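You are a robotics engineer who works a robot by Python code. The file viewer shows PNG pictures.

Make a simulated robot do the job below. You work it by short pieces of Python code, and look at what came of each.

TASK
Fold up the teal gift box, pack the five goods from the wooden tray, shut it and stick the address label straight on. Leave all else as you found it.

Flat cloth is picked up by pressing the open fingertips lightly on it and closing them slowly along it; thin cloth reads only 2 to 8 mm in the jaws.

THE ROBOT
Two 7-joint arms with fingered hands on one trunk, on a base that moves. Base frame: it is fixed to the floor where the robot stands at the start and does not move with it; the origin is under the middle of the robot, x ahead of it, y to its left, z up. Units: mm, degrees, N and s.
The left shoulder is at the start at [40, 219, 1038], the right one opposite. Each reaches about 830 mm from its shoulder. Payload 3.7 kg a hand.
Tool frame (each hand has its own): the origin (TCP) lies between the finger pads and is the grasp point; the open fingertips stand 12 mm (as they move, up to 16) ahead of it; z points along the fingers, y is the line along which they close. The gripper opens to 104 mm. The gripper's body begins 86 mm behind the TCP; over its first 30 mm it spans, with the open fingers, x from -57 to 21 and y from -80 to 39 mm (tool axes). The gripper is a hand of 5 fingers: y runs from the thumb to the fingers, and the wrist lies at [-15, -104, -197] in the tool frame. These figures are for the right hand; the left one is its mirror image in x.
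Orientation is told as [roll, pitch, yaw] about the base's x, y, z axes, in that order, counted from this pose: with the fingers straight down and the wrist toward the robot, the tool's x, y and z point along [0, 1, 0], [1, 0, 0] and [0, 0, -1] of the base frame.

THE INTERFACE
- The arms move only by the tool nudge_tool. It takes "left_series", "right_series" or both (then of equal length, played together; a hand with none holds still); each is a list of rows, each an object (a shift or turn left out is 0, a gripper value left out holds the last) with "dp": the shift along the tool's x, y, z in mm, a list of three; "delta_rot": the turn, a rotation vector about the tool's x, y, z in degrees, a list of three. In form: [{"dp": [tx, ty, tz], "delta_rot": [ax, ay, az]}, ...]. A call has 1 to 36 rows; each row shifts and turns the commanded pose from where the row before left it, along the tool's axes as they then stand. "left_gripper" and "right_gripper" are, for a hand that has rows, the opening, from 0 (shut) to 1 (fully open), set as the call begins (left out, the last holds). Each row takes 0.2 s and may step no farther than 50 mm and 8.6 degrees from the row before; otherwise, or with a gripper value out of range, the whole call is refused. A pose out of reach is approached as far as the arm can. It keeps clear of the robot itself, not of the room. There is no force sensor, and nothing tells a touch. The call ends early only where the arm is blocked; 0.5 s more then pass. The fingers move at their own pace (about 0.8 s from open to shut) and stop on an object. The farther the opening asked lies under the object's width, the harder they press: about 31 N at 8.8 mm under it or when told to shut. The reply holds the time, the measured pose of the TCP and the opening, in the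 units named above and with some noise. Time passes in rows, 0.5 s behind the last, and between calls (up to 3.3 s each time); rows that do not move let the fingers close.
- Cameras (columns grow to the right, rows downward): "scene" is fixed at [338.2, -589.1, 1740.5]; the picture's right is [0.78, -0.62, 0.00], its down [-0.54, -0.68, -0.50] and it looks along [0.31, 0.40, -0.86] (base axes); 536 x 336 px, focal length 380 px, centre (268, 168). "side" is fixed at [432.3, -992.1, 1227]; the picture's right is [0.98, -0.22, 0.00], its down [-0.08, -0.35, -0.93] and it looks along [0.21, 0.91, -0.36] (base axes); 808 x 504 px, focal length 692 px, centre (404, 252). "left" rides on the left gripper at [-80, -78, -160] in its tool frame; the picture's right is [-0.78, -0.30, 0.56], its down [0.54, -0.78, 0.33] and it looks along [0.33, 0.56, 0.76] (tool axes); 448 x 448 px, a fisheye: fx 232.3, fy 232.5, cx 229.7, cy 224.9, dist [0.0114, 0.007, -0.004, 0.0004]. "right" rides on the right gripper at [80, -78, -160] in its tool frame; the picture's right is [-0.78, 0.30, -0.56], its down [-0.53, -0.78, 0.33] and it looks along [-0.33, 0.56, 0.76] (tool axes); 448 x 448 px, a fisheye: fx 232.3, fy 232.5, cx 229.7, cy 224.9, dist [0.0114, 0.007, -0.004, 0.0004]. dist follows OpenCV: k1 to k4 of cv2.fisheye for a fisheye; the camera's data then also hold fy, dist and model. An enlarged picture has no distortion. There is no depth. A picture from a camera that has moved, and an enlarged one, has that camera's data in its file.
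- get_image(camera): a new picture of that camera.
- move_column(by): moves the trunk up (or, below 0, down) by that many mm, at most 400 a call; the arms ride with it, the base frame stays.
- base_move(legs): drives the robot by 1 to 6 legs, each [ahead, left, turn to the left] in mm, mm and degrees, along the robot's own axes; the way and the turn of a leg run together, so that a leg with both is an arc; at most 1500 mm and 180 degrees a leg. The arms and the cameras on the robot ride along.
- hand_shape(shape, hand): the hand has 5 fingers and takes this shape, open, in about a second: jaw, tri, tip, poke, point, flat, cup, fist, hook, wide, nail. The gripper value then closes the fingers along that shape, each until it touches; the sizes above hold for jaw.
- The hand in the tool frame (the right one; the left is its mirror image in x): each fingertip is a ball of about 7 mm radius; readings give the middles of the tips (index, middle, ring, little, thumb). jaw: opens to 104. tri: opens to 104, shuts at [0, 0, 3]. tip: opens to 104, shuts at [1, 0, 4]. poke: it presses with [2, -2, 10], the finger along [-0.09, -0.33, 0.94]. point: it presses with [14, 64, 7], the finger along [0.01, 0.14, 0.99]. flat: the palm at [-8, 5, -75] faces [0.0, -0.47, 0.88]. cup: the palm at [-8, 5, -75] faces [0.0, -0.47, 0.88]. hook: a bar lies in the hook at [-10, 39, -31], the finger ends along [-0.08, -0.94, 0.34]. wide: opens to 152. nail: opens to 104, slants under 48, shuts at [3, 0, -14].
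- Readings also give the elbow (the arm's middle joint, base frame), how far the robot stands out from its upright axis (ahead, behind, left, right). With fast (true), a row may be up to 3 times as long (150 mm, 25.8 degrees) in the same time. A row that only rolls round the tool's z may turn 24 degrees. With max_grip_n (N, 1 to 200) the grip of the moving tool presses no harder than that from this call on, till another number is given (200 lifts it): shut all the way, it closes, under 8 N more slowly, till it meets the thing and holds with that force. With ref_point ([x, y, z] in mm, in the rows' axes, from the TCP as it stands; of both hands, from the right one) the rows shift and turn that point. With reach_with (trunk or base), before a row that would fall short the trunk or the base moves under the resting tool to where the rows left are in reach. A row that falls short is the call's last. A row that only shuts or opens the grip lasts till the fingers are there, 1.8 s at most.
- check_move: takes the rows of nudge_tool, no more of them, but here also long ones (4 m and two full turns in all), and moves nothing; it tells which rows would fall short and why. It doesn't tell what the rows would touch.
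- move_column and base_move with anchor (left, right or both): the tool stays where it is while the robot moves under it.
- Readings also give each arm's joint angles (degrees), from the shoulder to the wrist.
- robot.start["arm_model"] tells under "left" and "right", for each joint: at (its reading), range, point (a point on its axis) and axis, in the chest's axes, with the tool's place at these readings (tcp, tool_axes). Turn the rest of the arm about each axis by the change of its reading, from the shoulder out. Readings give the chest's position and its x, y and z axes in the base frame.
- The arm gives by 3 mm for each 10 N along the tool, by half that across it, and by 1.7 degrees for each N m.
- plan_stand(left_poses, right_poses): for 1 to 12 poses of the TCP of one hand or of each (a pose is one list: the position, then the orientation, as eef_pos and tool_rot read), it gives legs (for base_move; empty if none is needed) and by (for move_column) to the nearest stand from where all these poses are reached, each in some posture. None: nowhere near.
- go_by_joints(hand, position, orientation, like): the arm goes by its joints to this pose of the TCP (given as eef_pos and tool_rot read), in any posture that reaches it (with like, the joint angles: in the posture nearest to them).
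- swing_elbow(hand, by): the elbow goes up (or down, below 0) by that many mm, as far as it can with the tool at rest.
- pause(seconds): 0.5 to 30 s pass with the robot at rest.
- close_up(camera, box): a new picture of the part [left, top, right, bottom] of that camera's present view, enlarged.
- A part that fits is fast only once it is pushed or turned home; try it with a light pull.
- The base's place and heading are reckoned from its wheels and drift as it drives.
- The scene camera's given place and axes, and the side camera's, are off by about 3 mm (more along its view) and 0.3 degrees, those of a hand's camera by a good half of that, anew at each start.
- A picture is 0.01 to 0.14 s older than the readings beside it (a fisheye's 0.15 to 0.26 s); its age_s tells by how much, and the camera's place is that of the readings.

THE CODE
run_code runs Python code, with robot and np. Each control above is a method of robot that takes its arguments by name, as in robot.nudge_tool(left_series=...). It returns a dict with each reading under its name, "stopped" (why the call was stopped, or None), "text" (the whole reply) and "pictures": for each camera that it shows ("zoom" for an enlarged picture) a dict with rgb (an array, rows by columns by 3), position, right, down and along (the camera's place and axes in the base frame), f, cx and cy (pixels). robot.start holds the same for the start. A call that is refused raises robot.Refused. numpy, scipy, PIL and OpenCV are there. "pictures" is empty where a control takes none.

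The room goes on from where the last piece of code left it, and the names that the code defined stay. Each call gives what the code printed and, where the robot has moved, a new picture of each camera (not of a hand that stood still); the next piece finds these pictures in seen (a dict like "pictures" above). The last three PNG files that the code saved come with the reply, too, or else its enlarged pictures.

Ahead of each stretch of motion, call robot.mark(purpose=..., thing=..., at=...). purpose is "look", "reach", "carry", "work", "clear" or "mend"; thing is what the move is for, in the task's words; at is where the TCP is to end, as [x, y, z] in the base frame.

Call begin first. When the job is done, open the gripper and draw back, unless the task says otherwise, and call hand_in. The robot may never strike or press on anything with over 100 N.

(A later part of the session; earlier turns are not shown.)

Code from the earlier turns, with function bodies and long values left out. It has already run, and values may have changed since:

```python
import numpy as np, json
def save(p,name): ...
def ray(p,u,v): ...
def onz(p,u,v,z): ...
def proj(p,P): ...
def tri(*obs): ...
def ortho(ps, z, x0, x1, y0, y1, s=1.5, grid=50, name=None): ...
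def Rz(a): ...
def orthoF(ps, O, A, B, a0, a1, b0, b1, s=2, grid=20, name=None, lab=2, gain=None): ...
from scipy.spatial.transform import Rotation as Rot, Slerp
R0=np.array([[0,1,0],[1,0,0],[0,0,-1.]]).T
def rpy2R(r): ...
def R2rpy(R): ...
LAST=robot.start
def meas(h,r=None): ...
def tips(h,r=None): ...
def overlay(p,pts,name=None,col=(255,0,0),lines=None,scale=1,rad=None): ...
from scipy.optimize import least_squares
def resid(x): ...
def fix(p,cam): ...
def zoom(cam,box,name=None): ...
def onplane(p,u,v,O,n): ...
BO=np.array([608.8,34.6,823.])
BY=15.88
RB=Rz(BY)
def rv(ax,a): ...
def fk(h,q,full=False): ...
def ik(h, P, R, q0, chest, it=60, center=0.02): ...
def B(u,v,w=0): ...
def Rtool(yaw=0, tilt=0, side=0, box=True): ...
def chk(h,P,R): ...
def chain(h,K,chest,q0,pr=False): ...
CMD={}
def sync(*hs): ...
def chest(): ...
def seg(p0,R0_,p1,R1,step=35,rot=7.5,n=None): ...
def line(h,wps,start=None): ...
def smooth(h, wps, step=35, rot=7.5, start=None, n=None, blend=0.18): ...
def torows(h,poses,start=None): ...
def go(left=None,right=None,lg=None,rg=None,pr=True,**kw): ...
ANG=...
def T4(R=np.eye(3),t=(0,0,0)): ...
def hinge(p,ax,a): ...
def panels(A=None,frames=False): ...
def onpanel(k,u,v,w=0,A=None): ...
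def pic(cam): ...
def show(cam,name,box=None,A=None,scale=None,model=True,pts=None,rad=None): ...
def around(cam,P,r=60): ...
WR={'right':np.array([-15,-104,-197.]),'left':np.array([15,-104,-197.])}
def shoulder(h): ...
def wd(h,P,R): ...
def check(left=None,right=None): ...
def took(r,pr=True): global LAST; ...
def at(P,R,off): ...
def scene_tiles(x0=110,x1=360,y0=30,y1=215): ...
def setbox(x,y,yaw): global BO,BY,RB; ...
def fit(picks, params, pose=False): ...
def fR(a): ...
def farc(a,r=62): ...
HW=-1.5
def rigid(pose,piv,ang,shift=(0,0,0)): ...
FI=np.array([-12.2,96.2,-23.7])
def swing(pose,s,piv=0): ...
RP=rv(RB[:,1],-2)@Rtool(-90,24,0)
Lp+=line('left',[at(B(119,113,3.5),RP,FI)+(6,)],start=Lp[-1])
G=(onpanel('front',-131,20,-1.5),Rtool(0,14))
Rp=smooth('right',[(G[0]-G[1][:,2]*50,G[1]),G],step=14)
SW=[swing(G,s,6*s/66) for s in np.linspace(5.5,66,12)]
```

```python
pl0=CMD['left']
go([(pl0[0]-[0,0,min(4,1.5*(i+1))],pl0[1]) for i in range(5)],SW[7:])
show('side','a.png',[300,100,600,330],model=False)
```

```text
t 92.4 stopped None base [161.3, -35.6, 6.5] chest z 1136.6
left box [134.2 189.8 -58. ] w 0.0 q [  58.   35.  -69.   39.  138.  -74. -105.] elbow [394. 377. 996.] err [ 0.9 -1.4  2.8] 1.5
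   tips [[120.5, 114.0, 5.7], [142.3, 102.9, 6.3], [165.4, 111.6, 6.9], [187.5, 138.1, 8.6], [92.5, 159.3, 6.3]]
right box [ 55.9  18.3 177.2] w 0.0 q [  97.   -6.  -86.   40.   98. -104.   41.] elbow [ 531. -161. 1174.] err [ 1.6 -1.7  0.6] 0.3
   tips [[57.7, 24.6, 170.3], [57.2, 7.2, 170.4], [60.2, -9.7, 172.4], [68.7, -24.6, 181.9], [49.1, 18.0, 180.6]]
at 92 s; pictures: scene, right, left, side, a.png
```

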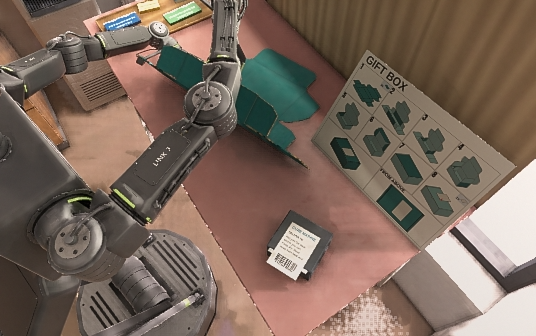

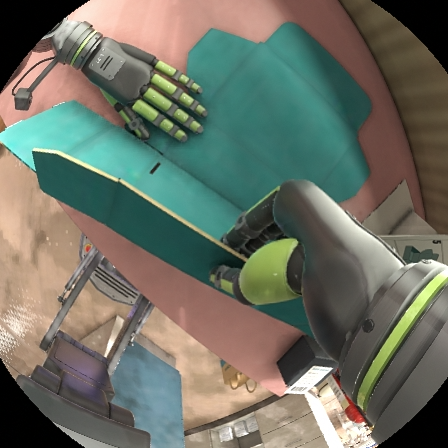

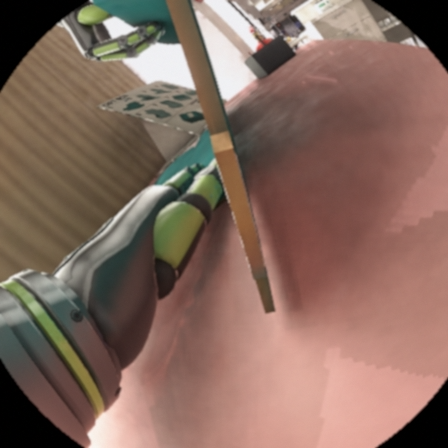

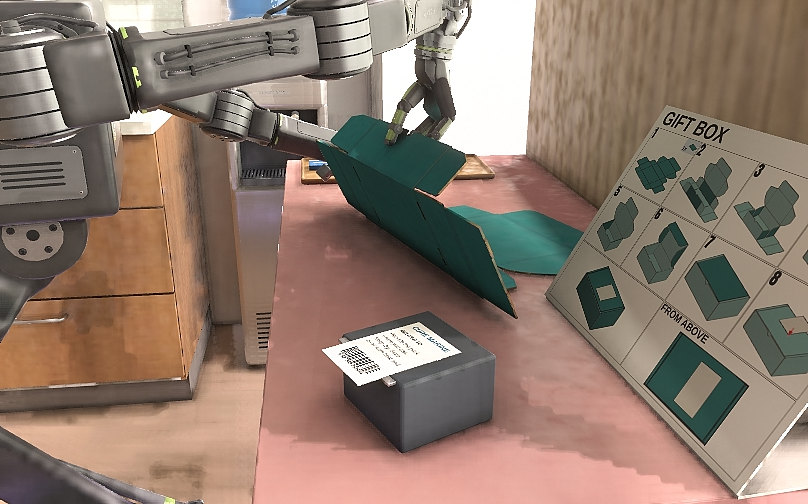

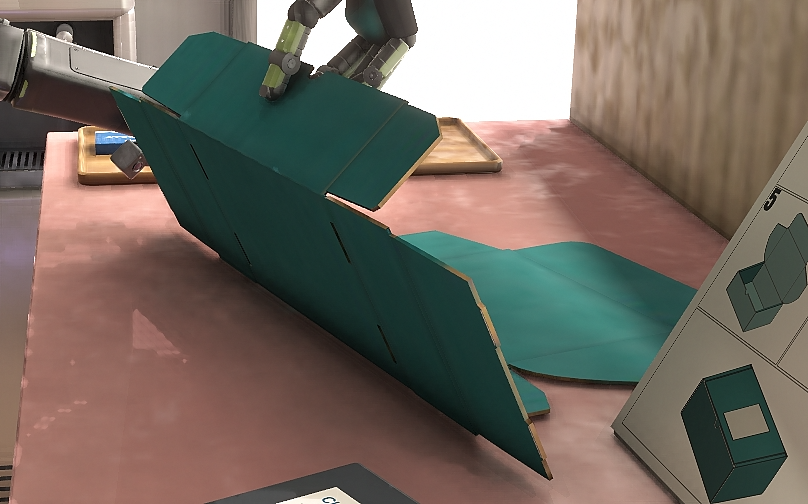

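```python
JO={'i':[(10,29,-78),(8,44,-35),(7,52,-11),(6,59,3)],'m':[(-10,33,-80),(-11,64,-40),(-11,66,-11),(-11,59,4)],'r':[(-29,29,-80),(-30,55,-44),(-29,62,-16),(-28,60,0)],'l':[(-46,21,-81),(-46,37,-48),(-45,47,-31),(-43,57,-19)],'t':[(5,-28,-92),(3,-42,-51),(2,-54,-18),(0,-60,2)]}
JC={'i':[(10,29,-78),(8,28,-33),(7,17,-10),(6,7,4)],'m':[(-10,33,-80),(-11,42,-30),(-11,22,-7),(-11,7,4)],'r':[(-29,29,-80),(-30,38,-35),(-29,21,-12),(-27,8,0)],'l':[(-46,21,-81),(-46,22,-44),(-45,16,-25),(-42,10,-12)],'t':[(5,-28,-92),(3,-28,-48),(2,-21,-14),(0,-8,3)]}
JF={'i':[(10,29,-78),(11,64,-50),(12,84,-34),(12,96,-24)],'m':[(-10,33,-80),(-10,71,-47),(-10,92,-29),(-10,105,-18)],'r':[(-29,29,-80),(-31,65,-50),(-33,86,-34),(-33,98,-24)],'l':[(-46,21,-81),(-51,49,-58),(-54,64,-45),(-56,75,-36)],'t':[(15,-28,-100),(30,10,-80),(36,38,-60),(40,56,-48)]}
JN={'i':[(10,29,-78),(6,58,-43),(3,44,-20),(1,29,-14)],'m':[(-10,33,-80),(-10,33,-30),(-9,5,-31),(-9,-4,-47)],'r':[(-29,29,-80),(-27,26,-35),(-25,-1,-41),(-24,-7,-56)],'l':[(-46,21,-81),(-41,17,-45),(-38,-2,-48),(-36,-8,-62)],'t':[(5,-28,-92),(3,-45,-53),(2,-51,-22),(1,-30,-15)]}
def spheres(h,shape='jaw',op=1.0):
    J={'flat':JF,'nail':JN}.get(shape) or {k:np.array(JC[k])*(1-op)+np.array(JO[k])*op for k in JO}
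    S=[];N=[]
    for k,L in J.items():
        L=np.array(L,float);rr=[17,13,10,8.5] if k=='t' else [10.5,9,8.5,7.5]
        for j in range(3):
            for t in ((0,.33,.66) if j<2 else (0,.5)):
                S.append([*(L[j]*(1-t)+L[j+1]*t),(17 if k=='t' and j==0 else rr[j]*(1-t)+rr[j+1]*t)]);N.append(k+str(j))
        S.append([*L[3],rr[3]]);N.append(k+'tip')
    for x in(-42,-25,-8,8):
        for y,z in((18,-88),(0,-97),(-18,-106),(-36,-116)):S.append([x*(1 if y>-30 else .75)-(0 if y>-30 else 4),y,z,15]);N.append('palm')
    S+=[[-15,-48,-116,24],[-15,-60,-138,34],[-15,-80,-165,42],[-15,-104,-197,52],[80,-78,-160,26],[45,-85,-170,10]];N+=['heel','flange','adapt','wrist','cam','brk']
    S=np.array(S,float)
    if h=='left':S[:,0]*=-1
    return S,np.array(N)
def polydist(Q,L):
    L=np.array(L,float);A=L;Bq=np.roll(L,-1,0);E=Bq-A
    D=Q[:,None,:]-A[None];t=np.clip((D*E).sum(-1)/(E*E).sum(-1),0,1)
    d=np.linalg.norm(D-t[...,None]*E,axis=-1).min(1)
    c=((A[:,1]>Q[:,1:2])!=(Bq[:,1]>Q[:,1:2]))&(Q[:,0:1]<E[:,0]*(Q[:,1:2]-A[:,1])/np.where(E[:,1]==0,1e-9,E[:,1])+A[:,0])
    return np.where(c.sum(1)%2==1,0,d)
def clear(pose,S,Fr,only=None):
    P=pose[0]+S[:,:3]@pose[1].T;out={}
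    for k,(M,L) in Fr.items():
        if k.startswith('slot') or (only and k not in only):continue
        Q=(P-M[:3,3])@M[:3,:3]
        out[k]=np.hypot(polydist(Q[:,:2],L),Q[:,2]+1.5)-1.5-S[:,3]
    out['table']=np.where(P[:,0]+S[:,3]>457+.088*P[:,1],P[:,2]-820-S[:,3],200)
    return out
def report(pose,SN,A=None,lim=6,other=None):
    S,N=SN;C=clear(pose,S,panels(A,True));o=[]
    if other is not None:
        P=pose[0]+S[:,:3]@pose[1].T;Q=other[0][0]+other[1][0][:,:3]@other[0][1].T
        C['otherhand']=(np.linalg.norm(P[:,None]-Q[None],axis=-1)-other[1][0][:,3]).min(1)-S[:,3]
    for k,d in C.items():
        for n in sorted(set(N[d<(lim if k!='otherhand' else 25)])):o.append(f"{n}/{k}:{d[N==n].min():.0f}")
    return ' '.join(o)
BOX0=(604.6,26.8,12.21)
setbox(573,20,12.21)
SL=spheres('left');IT=np.array([-6,59,3.])
def LR(yaw,pitch,roll): return Rz(BY)@rv([0,1,0],-roll)@Rz(yaw)@rv([1,0,0],-90+pitch)@R0
def backpose(a,x):
    yaw,pitch,roll,r,v=x
    R=LR(yaw,pitch,roll);Pb=onpanel('back',79+r,v,-10.8,{'back':a});return at(Pb,R,IT)
sol={};xprev=np.array([-30,10,0,110,105.])
for a in (32,40,50,60,75,90,105,120,132):
    Fr=panels({'back':a},True)
    def cost(x):
        p=backpose(a,x);C=clear(p,SL[0],Fr);e=[]
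        for k,d in C.items():
            m=np.where(np.isin(SL[1],['itip','mtip','i2','m2'])&(k in('back','lid')),0,5 if k not in('back','lid') else 2)
            e.append(np.sqrt(((np.maximum(m-d,0))**2).sum()+1e-9))
        e+=[max(0,wd_(p)-585),0.25*(x[3]-70),0.3*(x[4]-103),*(0.04*(x[:3]-xprev[:3]))]
        return np.array(e)
    wd_=lambda p:np.linalg.norm(p[0]+p[1]@WR['left']-shoulder('left'))
    s=least_squares(cost,xprev,diff_step=1e-3,max_nfev=60);xprev=s.x;sol[a]=s.x;p=backpose(a,s.x)
    print(a,s.x.round(),round(wd_(p)),((p[0]+p[1]@WR['left']-BO)@RB).round(),report(p,SL,{'back':a}))
setbox(*BOX0)
```

```text
32 [-28.  21. -70.  88.  91.] 585 [190. 339. 104.] i2/back:4 itip/back:3 m2/back:6 mtip/back:-1 rtip/back:2 i1/lid:2 i2/lid:0 itip/lid:0 mtip/lid:4 i1/dustL:2 i2/dustL:4 l0/ebL:5 l1/ebL:4 l2/ebL:5 palm/ebL:5 l2/table:6 ltip/table:4 r1/table:4
40 [-28.  31. -68.  72.  94.] 585 [197. 332. 123.] i1/back:3 i2/back:1 itip/back:0 m2/back:6 mtip/back:-1 rtip/back:1 i1/lid:3 i2/lid:1 itip/lid:4 i1/dustL:3 i2/dustL:4 i1/ebL:6 l1/ebL:6 l2/ebL:6 ltip/table:4
50 [-35.  35. -59.  68. 102.] 585 [197. 339. 124.] i1/back:5 i2/back:1 itip/back:0 mtip/back:0 rtip/back:4 i2/lid:4 i1/dustL:6 i2/dustL:4 i1/ebL:6 i2/ebL:5 rtip/ebL:5 ltip/table:5
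60 [-39.  39. -54.  70. 103.] 585 [200. 336. 135.] i2/back:2 itip/back:0 mtip/back:0 rtip/back:5 i2/lid:4 itip/lid:5 i2/dustL:5 i2/ebL:6 mtip/ebL:6 rtip/ebL:5
75 [-44.  46. -47.  70. 103.] 569 [193. 327. 159.] i2/back:3 itip/back:0 mtip/back:0 rtip/back:5 i2/lid:5 itip/lid:5 mtip/ebL:5 rtip/ebL:5
90 [-47.  52. -40.  70. 103.] 546 [176. 317. 184.] i2/back:4 itip/back:0 mtip/back:0 rtip/back:5 i2/lid:6 itip/lid:5 mtip/ebL:5 rtip/ebL:5
105 [-51.  59. -34.  70. 103.] 517 [152. 306. 206.] i2/back:5 itip/back:0 mtip/back:0 rtip/back:5 itip/lid:5 mtip/ebL:5 rtip/ebL:5
120 [-55.  65. -28.  70. 103.] 485 [124. 296. 221.] i2/back:5 itip/back:0 mtip/back:0 rtip/back:5 itip/lid:5 mtip/ebL:5 rtip/ebL:5
132 [-57.  71. -23.  70. 103.] 452 [ 93. 287. 231.] i2/back:6 itip/back:0 mtip/back:0 rtip/back:5 itip/lid:5 mtip/ebL:5 rtip/ebL:5
at 92 s; pictures: none, as the robot has not moved
```

```python
G0=G
Rp=[swing(G,s,6*s/66) for s in (60,53,46,40,37,37)]
ss=[32,26,20,15,10,6,3,1,0]
tgt=np.array([565,18.]);dy=16-BY;sh=np.r_[tgt-BO[:2],0]
for i,s in enumerate(ss):
    f=min(1,(i+1)/7);Rp.append(rigid(swing(G,s,6*s/66),BO[:2],dy*f,sh*f))
pl0=CMD['left']
Rm=LR(10,25,95)
Lp=[pl0]*3+smooth('left',[at(B(119,130,22),RP,FI),at(B(100,225,55),Rtool(-80,24),FI),at(B(70,270,85),Rtool(-65,24),FI)],step=32)
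print(len(Lp),len(Rp),[float(wd('left',*p)) for p in Lp])
Rp=Rp[:6]+[Rp[5]]*2+Rp[6:]
if check(Lp,Rp):
    robot.mark(purpose='work',thing='teal gift box, back wall fold',at=[float(v) for v in Rp[-1][0]])
    go(Lp,Rp)
    setbox(565,18,16);ANG['back']=30
    ps_=show('side','a.png',[240,130,600,350]);sc=show('scene','b.png',[100,30,330,215]);pr_=show('right','c.png')
```

```text
10 15 [588.0, 588.0, 588.0, 582.0, 575.0, 566.0, 556.0, 538.0, 509.0, 477.0]
check 17 rows: ok
t 97.1 stopped None base [161.3, -35.5, 6.5] chest z 1136.4
left box [ 48.9 346.1  20.3] w 96.5 q [ 45.  78. -64.  84. 151. -49. -92.] elbow [ 207.  500. 1084.] err [ 0.9  0.  -3.9] 0.2
   tips [[70.4, 270.8, 82.6], [95.7, 270.0, 82.0], [112.7, 287.4, 82.0], [121.8, 320.7, 83.6], [26.4, 298.8, 86.2]]
right box [-135.8   12.    49.1] w 0.0 q [  92.    5. -117.  141.   31. -105.  130.] elbow [ 544. -221. 1139.] err [-0.4 -1.5  0.7] 0.3
   tips [[-128.4, 19.4, 46.2], [-129.0, 1.7, 46.8], [-129.9, -14.6, 50.2], [-132.2, -30.5, 62.2], [-142.5, 11.1, 45.3]]
at 97 s; pictures: scene, right, left, side, a.png, b.png, c.png
```

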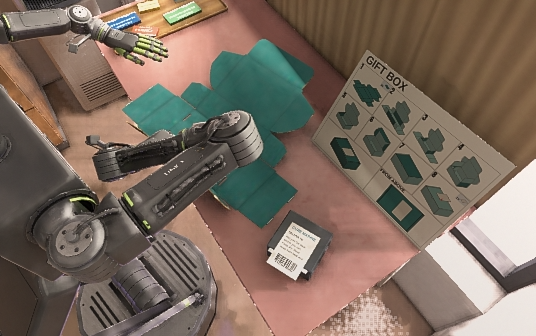

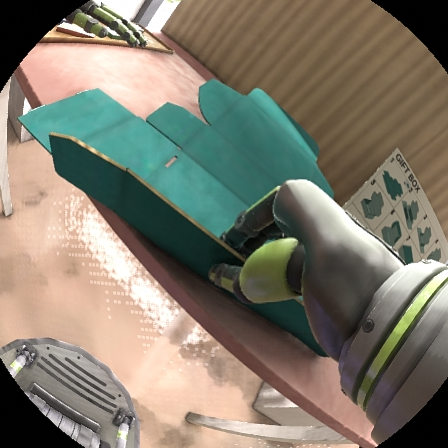

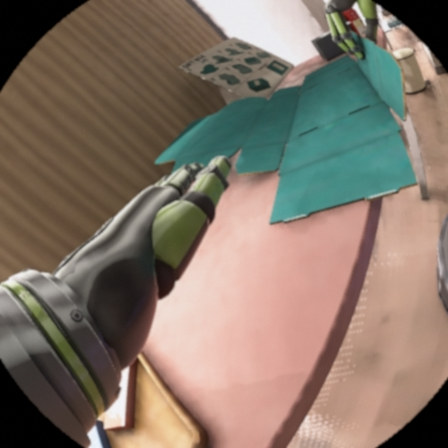

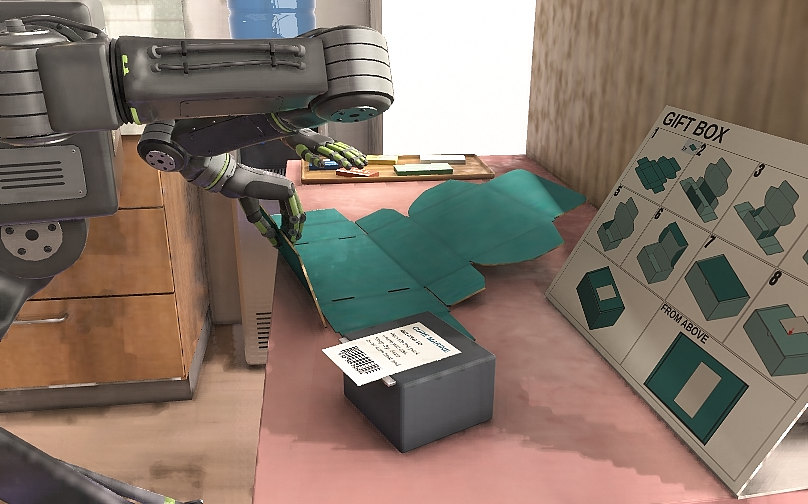

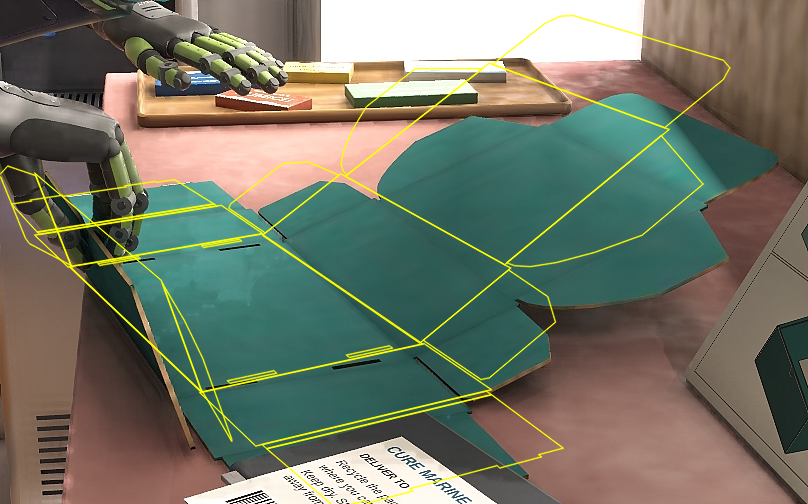

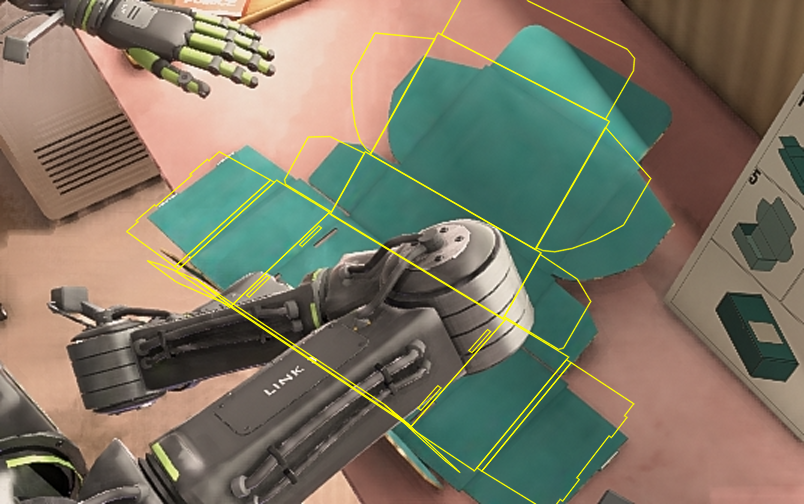

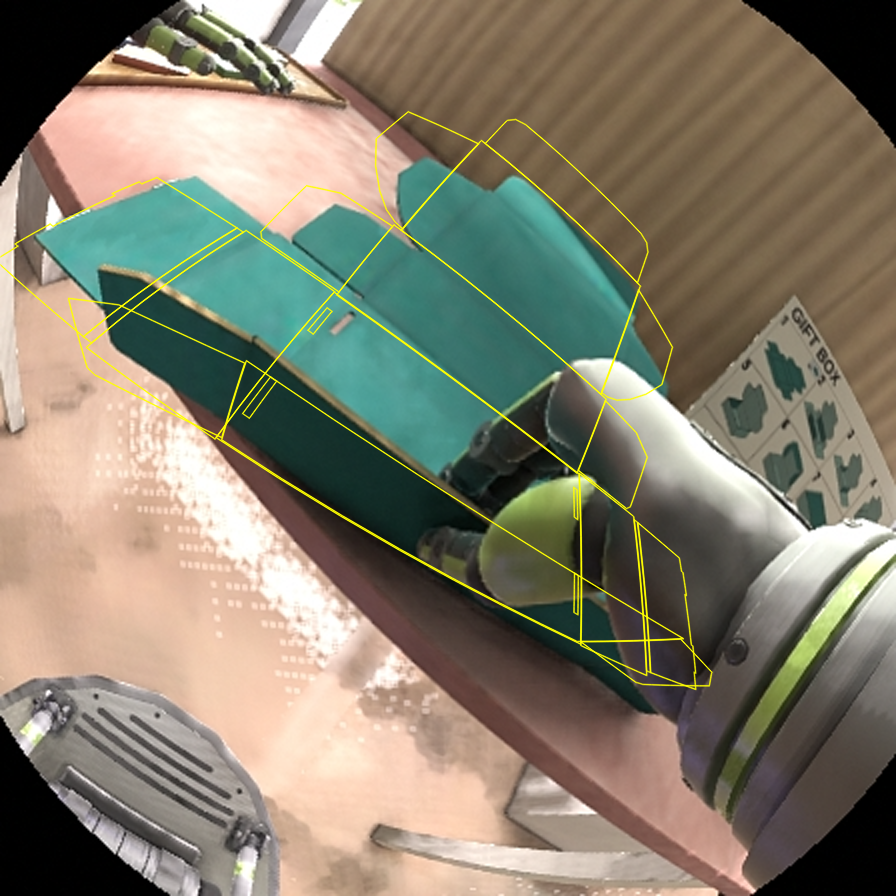

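```python
setbox(565,8,9);ANG.update(back=24,lid=-5,tuck=-2)
k=1.5
fit([(ps_,(239,247),'bottom',(42,119.3,0)),(ps_,(356,363),'bottom',(42,-119.3,0)),(ps_,(129,260),'bottom',(-42,119.3,0)),(ps_,(550,352),'ebR',(142,-197,0)),(ps_,(727,256),'dustR',(282,-186,0)),(ps_,(472,116),'dustL',(282,186,0)),(ps_,(516,300),'lid',(161,-115,0)),(ps_,(379,198),'lid',(161,115,0)),(ps_,(705,203),'lid',(314,-115,0)),
(sc,(246/k,145/k),'inL',(73,292,0)),(sc,(628/k,437/k),'inR',(73,-292,0)),(sc,(676/k,222/k),'dustR',(282,-186,0)),(sc,(423/k,57/k),'dustL',(282,186,0)),(sc,(326/k,237/k),'bottom',(42,119.3,0)),(pr_,(343/2,324/2),'bottom',(42,119.3,0)),(pr_,(258/2,336/2),'front',(-160,122.3,0))],['back','lid','front'],True)
ps_=show('side','a.png',[240,130,600,350]);pl_=show('left','b.png');pr_=show('right','c.png')
```

```text
{'back': np.float64(19.0), 'lid': np.float64(-0.9), 'front': np.float64(74.5)} [564.5   7.8 823. ] 9.9 res [0.7 0.6 3.4 2.8 0.1 1.3 2.1 0.7 0.6 1.3 0.8 2.6 1.2 0.7 1.4 2.2]
at 97 s; pictures: a.png, b.png, c.png
```

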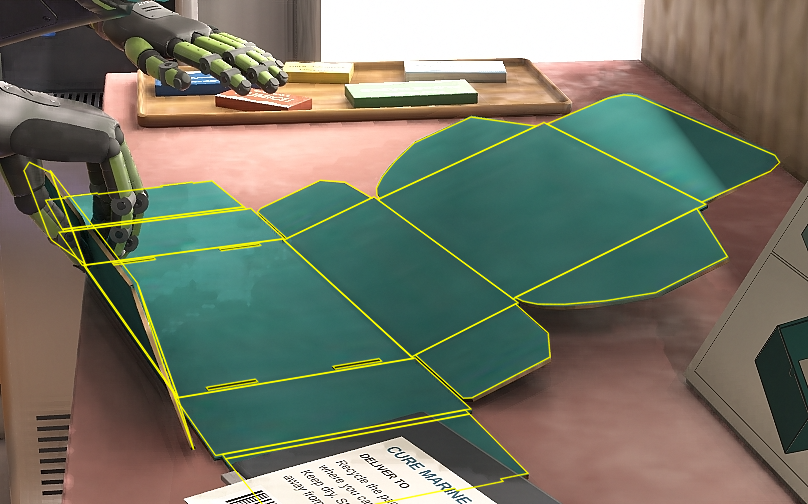

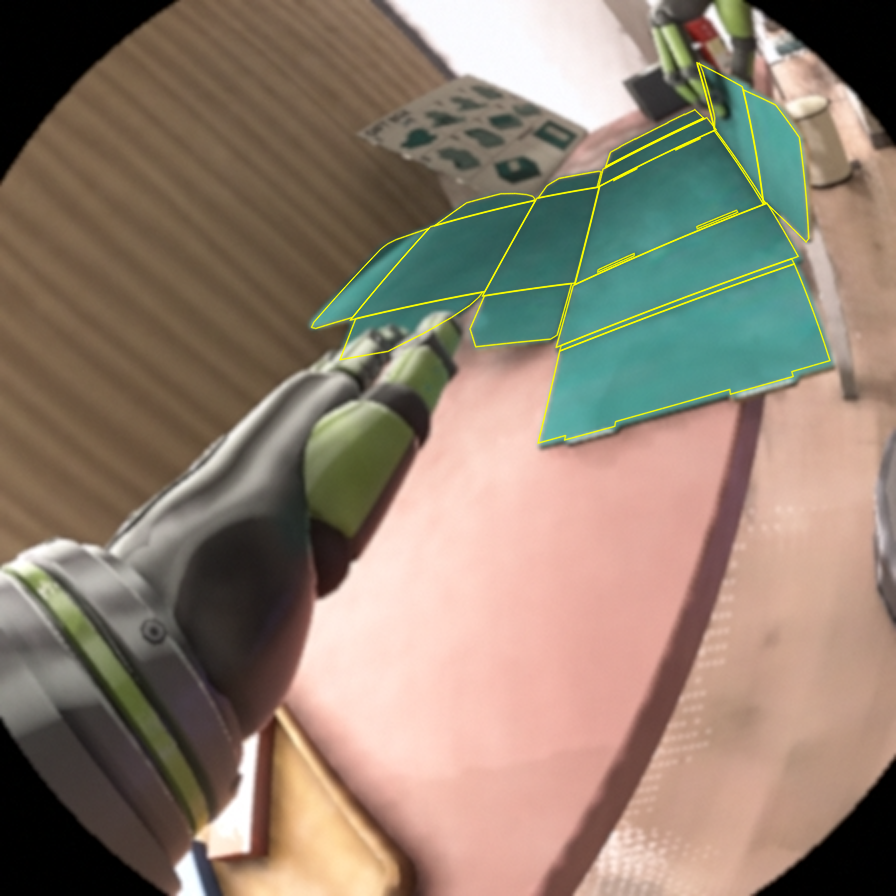

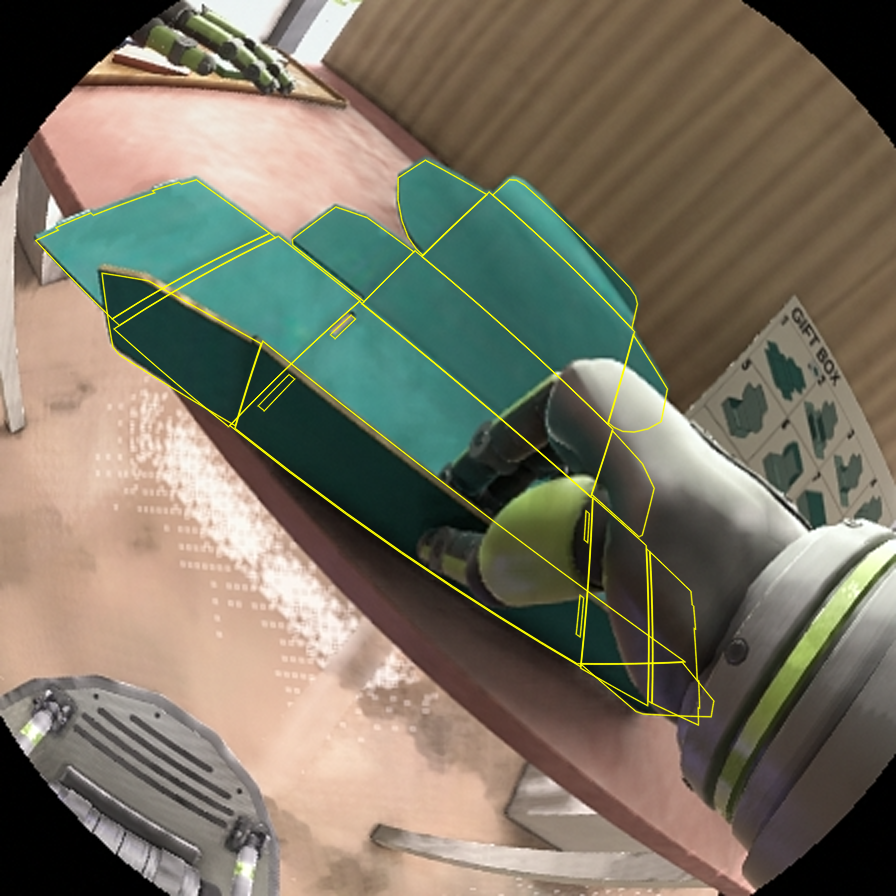

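```python
ANG.update(lid=-1,tuck=0)
wd_=lambda p:np.linalg.norm(p[0]+p[1]@WR['left']-shoulder('left'))
sol={};xprev=np.array([-57,60,-25,70,103.])
for a in (132,120,105,90,75,62,52,44,37,31,26,22,19):
    Fr=panels({'back':a},True)
    rt=np.interp(a,[19,31,44,62],[150,115,85,70])
    def cost(x):
        p=backpose(a,x);C=clear(p,SL[0],Fr);e=[]
        for k,d in C.items():
            m=np.where(np.isin(SL[1],['itip','mtip','i2','m2'])&(k in('back','lid')),0,6 if k not in('back','lid') else 2)
            if a<40 and k=='dustL':m=m*0+1
            e.append(np.sqrt(((np.maximum(m-d,0))**2).sum()+1e-9))
        e+=[max(0,wd_(p)-590),0.15*(x[3]-rt),0.2*(x[4]-100),*(0.06*(x[:3]-xprev[:3]))]
        return np.array(e)
    s=least_squares(cost,xprev,diff_step=1e-3,max_nfev=60);xprev=s.x;sol[a]=s.x;p=backpose(a,s.x)
    print(a,s.x.round(),round(wd_(p)),((p[0]+p[1]@WR['left']-BO)@RB).round(),report(p,SL,{'back':a},lim=4))
```

```text
132 [-59.  67. -19.  70. 100.] 457 [ 95. 291. 223.] itip/back:0 mtip/back:-0
120 [-59.  67. -19.  70. 100.] 468 [108. 291. 230.] itip/back:0 mtip/back:3
105 [-59.  67. -19.  70. 100.] 485 [126. 291. 235.] i2/back:4 itip/back:0
90 [-62.  64. -20.  70. 100.] 525 [164. 294. 222.] i2/back:3 itip/back:0 i2/lid:4
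75 [-66.  60. -26.  70.  99.] 581 [215. 296. 192.] i2/back:2 itip/back:0 i2/lid:4
62 [-56.  50. -32.  66.  97.] 590 [215. 313. 158.] i2/back:2 itip/back:0 i2/lid:3
52 [-43.  33. -43.  77.  92.] 590 [199. 334. 118.] i2/back:1 itip/back:0 i2/lid:1 itip/lid:1
44 [-38.  21. -57.  84.  91.] 590 [185. 345.  86.] i2/back:3 itip/back:1 mtip/back:0 i2/lid:1 itip/lid:0
37 [-35.  17. -57. 101. 100.] 590 [185. 355.  90.] mtip/back:2 i2/lid:0 itip/lid:-0 mtip/lid:1 i1/dustL:3 i2/dustL:1
31 [-33.   9. -63. 115. 100.] 590 [180. 357.  79.] rtip/back:4 i2/lid:0 itip/lid:-0 mtip/lid:-0 rtip/lid:4 i1/dustL:2 i2/dustL:0
26 [-31.   4. -65. 129. 101.] 590 [179. 357.  78.] i2/lid:-0 itip/lid:-1 mtip/lid:-1 rtip/lid:3 i1/dustL:1 i2/dustL:-0
22 [-29.   0. -69. 142. 101.] 590 [179. 355.  77.] i2/lid:-1 itip/lid:-1 mtip/lid:-1 rtip/lid:2 i1/dustL:0 i2/dustL:-1
19 [-28.  -5. -70. 159.  95.] 590 [180. 346.  75.] i1/lid:1 i2/lid:-2 itip/lid:-1 mtip/lid:-2 rtip/lid:1 i1/dustL:-0 i2/dustL:-1 l0/dustL:4 l1/dustL:2 l2/dustL:4 palm/dustL:1
at 97 s; pictures: none, as the robot has not moved
```

```python
AS=np.array(sorted(sol));XS=np.array([sol[a] for a in AS])
XS[AS==75]=[-60,56,-26,69,99];XS[AS==90]=[-60,62,-22,70,100]
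def bp(a): return backpose(a,np.array([np.interp(a,AS,XS[:,i]) for i in range(5)]))
def wpose(wr,R): return (B(*wr)-R@WR['left'],R)
PIN=bp(19);PIN=(PIN[0]-[0,0,2],PIN[1])
RE=Rz(20)@PIN[1]
PE=wpose((150,418,80),RE);PH=wpose((120,440,140),Rz(6)@RE)
Rmid=Slerp([0,1],Rot.from_matrix([CMD['left'][1],PH[1]]))(.5).as_matrix()
print(np.degrees(Rot.from_matrix(PH[1]@CMD['left'][1].T).as_rotvec())@RB)
w0=(CMD['left'][0]+CMD['left'][1]@WR['left']-BO)@RB;print(w0)
def wline(w0,R0_,w1,R1,n):
    sl=Slerp([0,1],Rot.from_matrix([R0_,R1]));return [wpose(np.array(w0)*(1-t)+np.array(w1)*t,sl(t).as_matrix()) for t in np.arange(1,n+1)/n]
L1=wline(w0,CMD['left'][1],(120,440,140),PH[1],22)
L2=smooth('left',[wpose((146,424,88),Rz(3)@RE),wpose((165,385,76),Rz(10)@PIN[1]),PIN],step=20,start=L1[-1])
L3=[bp(a) for a in (22,26,31,37,44,52,60,68,76,84,92,100,108,116,124,132)]
SF=spheres('left','flat')
for p in L1[::3]:print('1',round(wd_(p)),report(p,SF,lim=12))
for p in [L1[-1]]+L2:print('2',round(wd_(p)),report(p,SL,lim=5))
print([round(np.degrees(Rot.from_matrix(b[1]@a[1].T).magnitude()),1) for a,b in zip([PIN]+L3,L3)])
check(L1+L2+L3)
q=np.array(LAST['left_joint angles'])
for p in (L1+L2+L3)[::3]:
    q,e,pts=ik('left',*p,q,chest(),it=25);print(q.round(),round(e),pts[3].round())
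```

```text
[-81.93879536 132.18213642  51.40767399]
[  9.73857596 522.0107609  161.88875187]
1 479 
1 485 
1 493 
1 500 
1 509 
1 518 
1 527 
1 537 
2 537 
2 555 
2 568 
2 573 
2 580 
2 582 
2 583 
2 586 i2/dustL:4
2 588 itip/lid:4 mtip/lid:3 i1/dustL:4 i2/dustL:3 itip/dustL:4 mtip/dustL:4 m1/table:4 palm/table:4 r1/table:4
2 591 i1/lid:2 i2/lid:0 itip/lid:1 mtip/lid:0 rtip/lid:3 i1/dustL:2 i2/dustL:1 l1/dustL:4 palm/dustL:3 m1/table:4 palm/table:3 r0/table:4 r1/table:3
[np.float64(5.5), np.float64(6.7), np.float64(7.2), np.float64(11.5), np.float64(5.4), np.float64(24.4), np.float64(23.5), np.float64(11.4), np.float64(6.9), np.float64(5.2), np.float64(4.9), np.float64(4.1), np.float64(2.5), np.float64(0.0), np.float64(0.0), np.float64(0.0)]
check 47 rows: ok
[ 29.  73. -42.  84. 141. -53. -77.] 0 [ 206.  498. 1054.]
[ 23.  65. -26.  82. 130. -62. -49.] 0 [ 216.  482. 1010.]
[ 22.  55. -16.  80. 122. -69. -23.] 0 [233. 459. 972.]
[ 24.  48. -10.  78. 117. -73.   1.] 0 [254. 436. 947.]
[ 26.  42.  -6.  75. 114. -74.  23.] 0 [275. 414. 932.]
[ 29.  37.  -4.  72. 110. -73.  45.] 0 [296. 395. 923.]
[ 32.  32.  -2.  69. 106. -71.  67.] 0 [315. 379. 920.]
[ 35.  29.  -1.  65. 102. -68.  88.] 0 [333. 366. 921.]
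[ 40.  23.  -0.  48. 100. -72.  75.] 0 [364. 339. 926.]
[ 43.  20.  -4.  43. 100. -80.  70.] 0 [383. 322. 933.]
[ 47.  16.  -9.  37. 101. -87.  67.] 0 [403. 304. 944.]
[ 48.  19. -15.  38. 106. -97.  51.] 0 [400. 319. 949.]
[  54.   22.  -31.   38.  107. -104.   16.] 0 [415. 327. 977.]
[  60.   28.  -47.   52.  109. -100.  -13.] 0 [ 415.  358. 1007.]
[ 58.  40. -52.  78. 108. -88.  -9.] 0 [ 374.  408. 1013.]
[ 56.  46. -54.  89. 108. -82.  -6.] 0 [ 350.  429. 1014.]
at 97 s; pictures: scene, side
```

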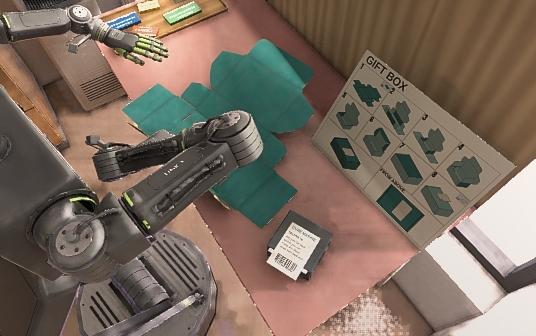

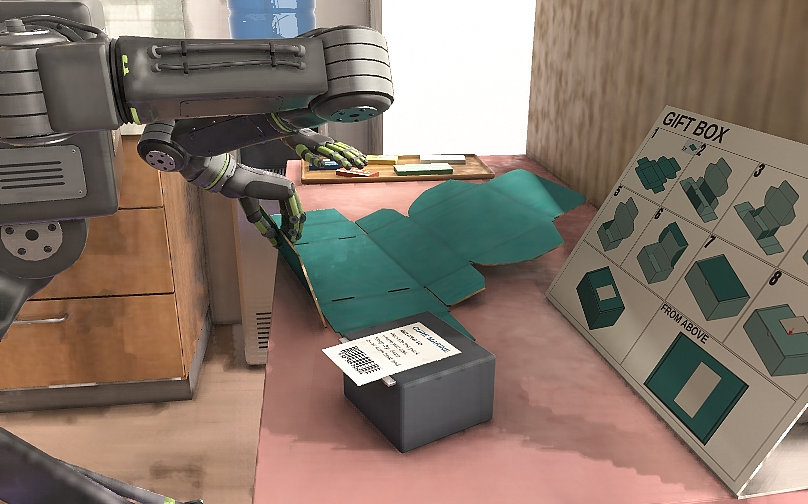

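```python
robot.mark(purpose='reach',thing='teal gift box, back wall',at=[float(v) for v in PIN[0]])
go(L1,pr=False)
took(robot.hand_shape(shape='jaw',hand='left'))
PIN=bp(19);PIN=(PIN[0]+[0,0,1],PIN[1])
L2=smooth('left',[wpose((146,424,90),Rz(3)@RE),wpose((165,385,79),Rz(10)@PIN[1]),PIN],step=20)
go(L2[:4])
show('side','a.png',[300,110,600,300]);pl_=show('left','b.png');pr_=show('right','c.png')
```

```text
t 103.0 stopped None base [161.3, -35.6, 6.5] chest z 1135.7
left box [241.8 252.9 149.7] w 99.1 q [ 42.  47. -38.  65. 140. -50.  75.] elbow [316. 430. 980.] err [-0.9 -1.  -2.2] 0.5
   tips [[276.6, 235.3, 103.0], [262.7, 226.0, 98.0], [248.6, 220.8, 88.5], [227.3, 232.2, 77.3], [222.2, 269.6, 197.8]]
right box [-93.3  18.1  49. ] w 0.0 q [  92.    5. -117.  141.   31. -106.  130.] elbow [ 544. -222. 1140.] err [-0.3 -1.7  0.6] 0.3
   tips [[-85.8, 24.9, 46.5], [-86.1, 8.1, 46.7], [-86.1, -9.2, 50.0], [-88.0, -24.3, 62.1], [-99.9, 16.9, 45.2]]
t 104.2 stopped None base [161.3, -35.5, 6.5] chest z 1135.7
left box [254.7 214.6  93.7] w 97.8 q [ 47.  35. -39.  45. 138. -63.  64.] elbow [366. 381. 967.] err [ 1.3 -2.3 -3.2] 0.4
   tips [[285.0, 193.6, 51.1], [272.9, 186.2, 42.7], [256.8, 183.6, 35.7], [238.6, 194.7, 28.4], [228.1, 234.1, 144.0]]
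right box [-93.2  18.2  49.1] w 0.0 q [  92.    5. -117.  141.   31. -106.  130.] elbow [ 545. -220. 1140.] err [-0.2 -1.6  0.7] 0.2
   tips [[-85.7, 25.0, 46.6], [-86.0, 8.2, 46.8], [-85.9, -9.1, 50.1], [-87.8, -24.2, 62.1], [-99.8, 17.0, 45.3]]
at 107 s; pictures: scene, left, side, a.png, b.png, c.png
```

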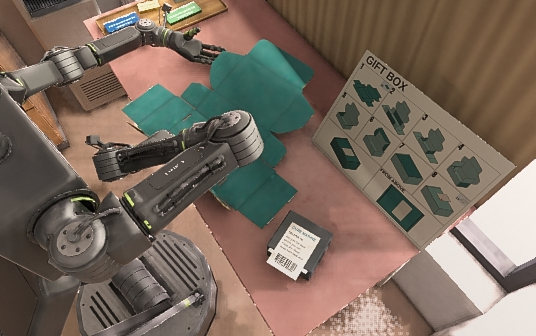

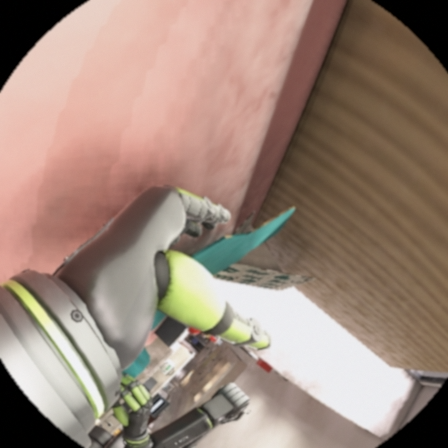

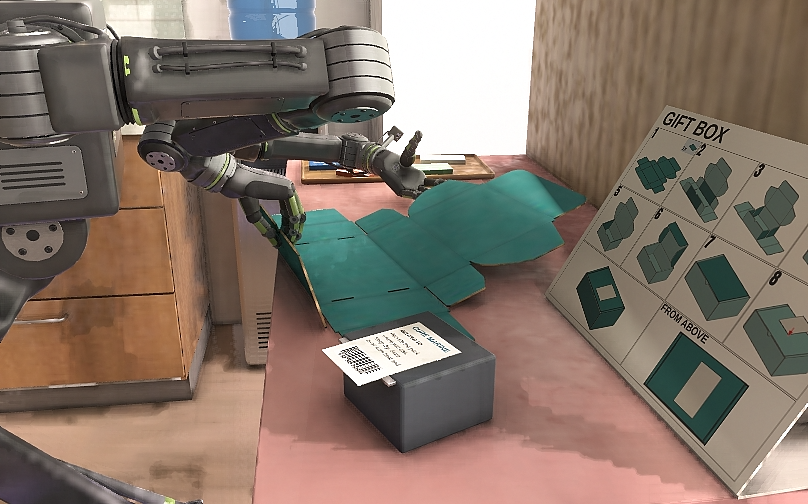

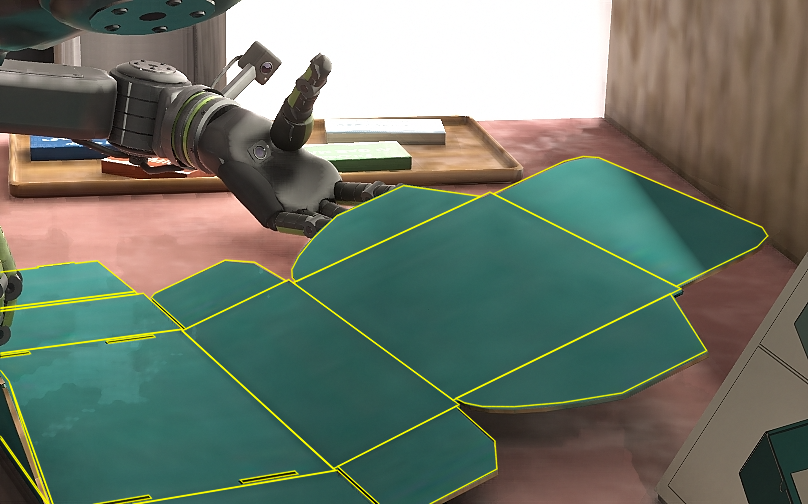

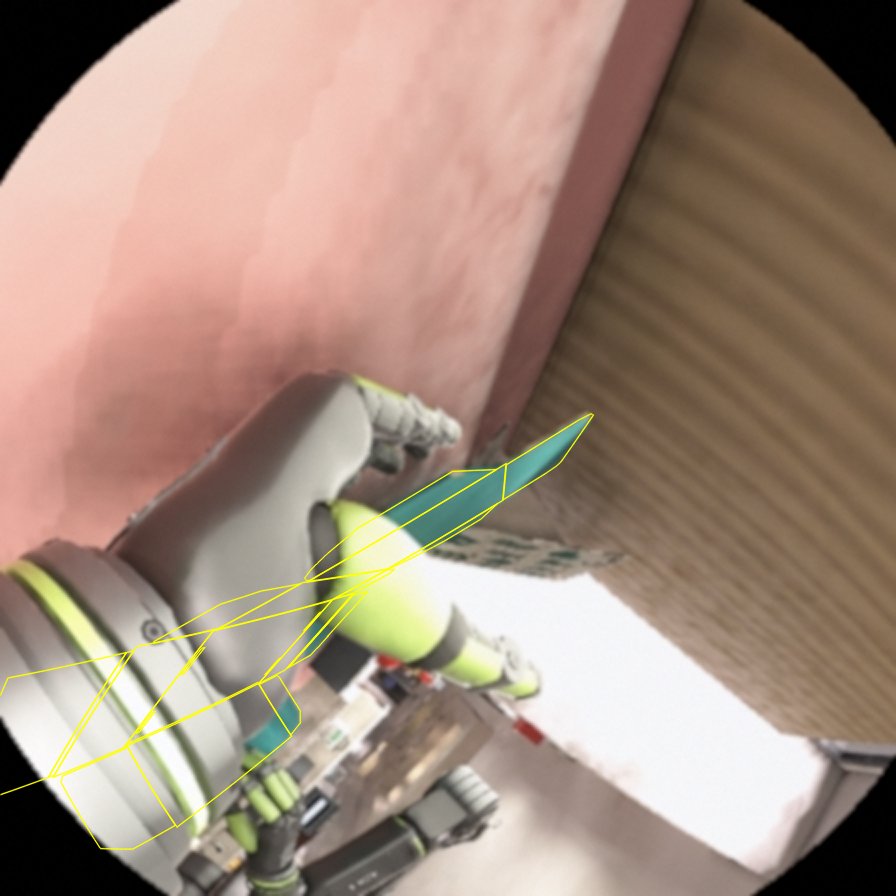

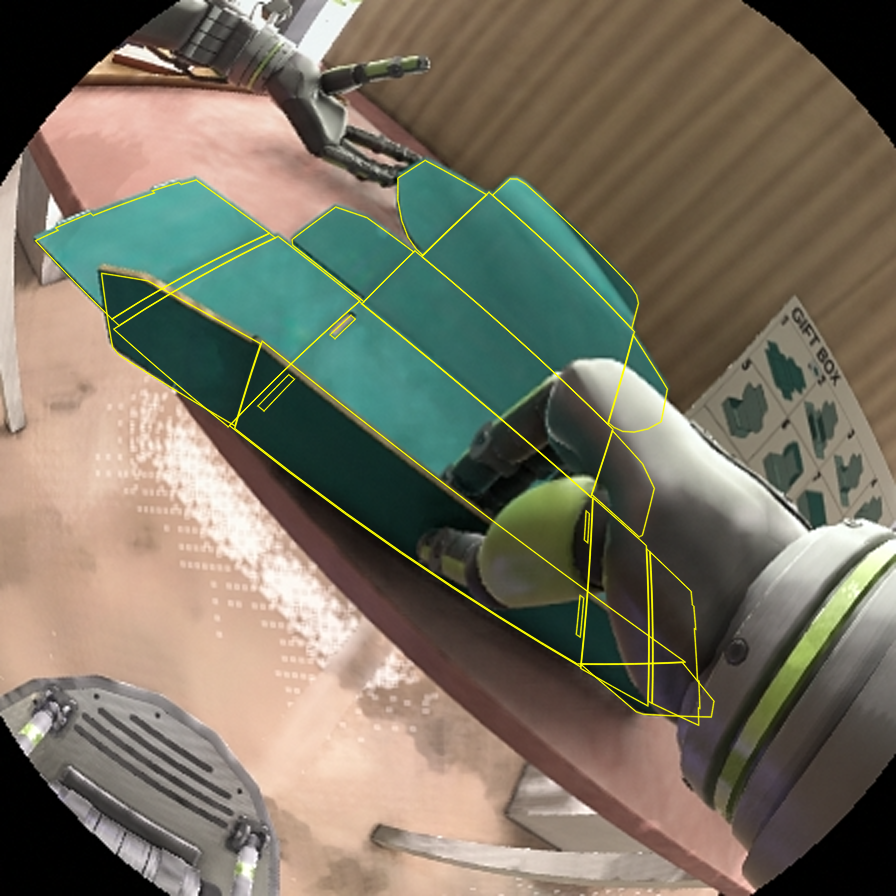

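```python
SRc=spheres('right',op=0.0)
def settle(pose,SN,press=0,only=('bottom',)):
    d=clear(pose,SN[0],panels(None,True),only)['bottom'].min();return (pose[0]-[0,0,d+press],pose[1])
for u,t,yw in [(-40,15,0),(-35,15,0),(-45,8,0),(-30,22,0),(-40,10,25)]:
    H=settle((B(u,50,13),Rtool(yw,t)),SRc)
    print(u,t,yw,round(H[0][2]-823,1),round(wd('right',*H)))
    for a in (126,132,138):print('   ',a,report(H,SRc,{'back':a},lim=5,other=(bp(min(a,132)),SL)))
```

```text
-40 15 0 13.5 320
    126 itip/bottom:4 mtip/bottom:4 ttip/bottom:0 t0/front:-4 t1/front:-0 ttip/table:3
    132 itip/bottom:4 mtip/bottom:4 ttip/bottom:0 t0/front:-4 t1/front:-0 m0/lid:2 ttip/table:3
    138 itip/bottom:4 mtip/bottom:4 ttip/bottom:0 t0/front:-4 t1/front:-0 i0/lid:-9 l0/lid:-4 m0/lid:-10 palm/lid:-10 r0/lid:-10 wrist/tuck:-0 ttip/table:3
-35 15 0 13.5 323
    126 itip/bottom:4 mtip/bottom:4 ttip/bottom:0 t0/front:0 t1/front:4 ttip/table:3
    132 itip/bottom:4 mtip/bottom:4 ttip/bottom:0 t0/front:0 t1/front:4 i0/lid:3 m0/lid:-2 palm/lid:4 r0/lid:2 ttip/table:3
    138 itip/bottom:4 mtip/bottom:4 ttip/bottom:0 t0/front:0 t1/front:4 i0/lid:-11 l0/lid:-7 m0/lid:-10 m1/lid:3 palm/lid:-13 r0/lid:-10 r1/lid:4 adapt/tuck:2 wrist/tuck:-4 ttip/table:3
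-45 8 0 12.6 323
    126 itip/bottom:2 mtip/bottom:2 ttip/bottom:0 t0/front:-2 t1/front:1 ttip/table:3
    132 itip/bottom:2 mtip/bottom:2 ttip/bottom:0 t0/front:-2 t1/front:1 i0/lid:4 m0/lid:-0 palm/lid:3 r0/lid:3 ttip/table:3
    138 itip/bottom:2 mtip/bottom:2 ttip/bottom:0 t0/front:-2 t1/front:1 flange/lid:-1 i0/lid:-11 l0/lid:-6 m0/lid:-9 palm/lid:-13 r0/lid:-12 adapt/tuck:-12 flange/tuck:-3 wrist/tuck:-23 ttip/table:3
-30 22 0 14.3 324
    126 t2/bottom:5 ttip/bottom:0 t0/front:-4 t1/front:4 ttip/table:3
    132 t2/bottom:5 ttip/bottom:0 t0/front:-4 t1/front:4 m0/lid:1 ttip/table:3
    138 t2/bottom:5 ttip/bottom:0 t0/front:-4 t1/front:4 i0/lid:-10 l0/lid:-4 m0/lid:-10 m1/lid:0 palm/lid:-9 r0/lid:-11 r1/lid:2 ttip/table:3
-40 10 25 12.8 302
    126 itip/bottom:3 mtip/bottom:3 ttip/bottom:0 t0/front:3 palm/lid:3 ttip/table:3
    132 itip/bottom:3 mtip/bottom:3 ttip/bottom:0 t0/front:3 l0/lid:-7 m0/lid:-4 palm/lid:-11 r0/lid:-7 wrist/tuck:-1 ttip/table:3
    138 itip/bottom:3 mtip/bottom:3 ttip/bottom:0 t0/front:3 adapt/lid:-6 flange/lid:-11 heel/lid:4 i0/lid:-9 l0/lid:-10 l1/lid:2 m0/lid:-11 palm/lid:-16 r0/lid:-9 r1/lid:1 adapt/tuck:-21 flange/tuck:-11 wrist/tuck:-33 ttip/table:3
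at 107 s; pictures: none, as the robot has not moved
```

```python
up=lambda p,d:(p[0]+[0,0,d],p[1])
Lp=[up(p,2) for p in L2[4:]]+[up(bp(a),3) for a in (22,26)]
robot.mark(purpose='reach',thing='teal gift box, back wall',at=[float(v) for v in Lp[-1][0]])
go(Lp)
H=settle((B(-38,-10,13),Rtool(0,13)),SRc)
g=CMD['right']
Rp=[g,g]+smooth('right',[(g[0]-g[1][:,2]*20+[0,0,4],g[1]),(B(-88,5,98),Rtool(0,6)),(B(-48,-10,92),Rtool(0,4)),(B(-36,-10,50),Rtool(0,9)),up(H,10)],step=22)
ANG['back']=26
for p in Rp:print(round(wd('right',*p)),report(p,spheres('right',op=.12),lim=3))
check(right=Rp)
show('side','a.png',[300,110,600,300]);pl_=show('left','b.png')
```

```text
t 109.5 stopped None base [161.3, -35.6, 6.5] chest z 1135.6
left box [174.6 135.   91. ] w 96.7 q [ 52.  28. -45.  40. 135. -84.  53.] elbow [393. 354. 972.] err [ 0.7  0.9 -0.9] 0.2
   tips [[200.7, 102.7, 49.0], [185.5, 101.6, 40.9], [171.1, 106.6, 31.8], [161.0, 124.7, 23.0], [152.5, 164.2, 138.6]]
right box [-93.4  18.2  49. ] w 0.0 q [  92.    5. -117.  141.   31. -106.  130.] elbow [ 545. -220. 1140.] err [-0.4 -1.6  0.6] 0.3
   tips [[-85.9, 25.0, 46.5], [-85.8, 7.7, 47.8], [-86.1, -9.1, 50.0], [-88.0, -24.2, 62.0], [-100.0, 17.0, 45.2]]
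245 
245 
235 
237 ttip/front:2
246 
260 
269 
273 
277 
280 t0/front:1
check 10 rows: ok
at 111 s; pictures: scene, left, side, a.png, b.png
```

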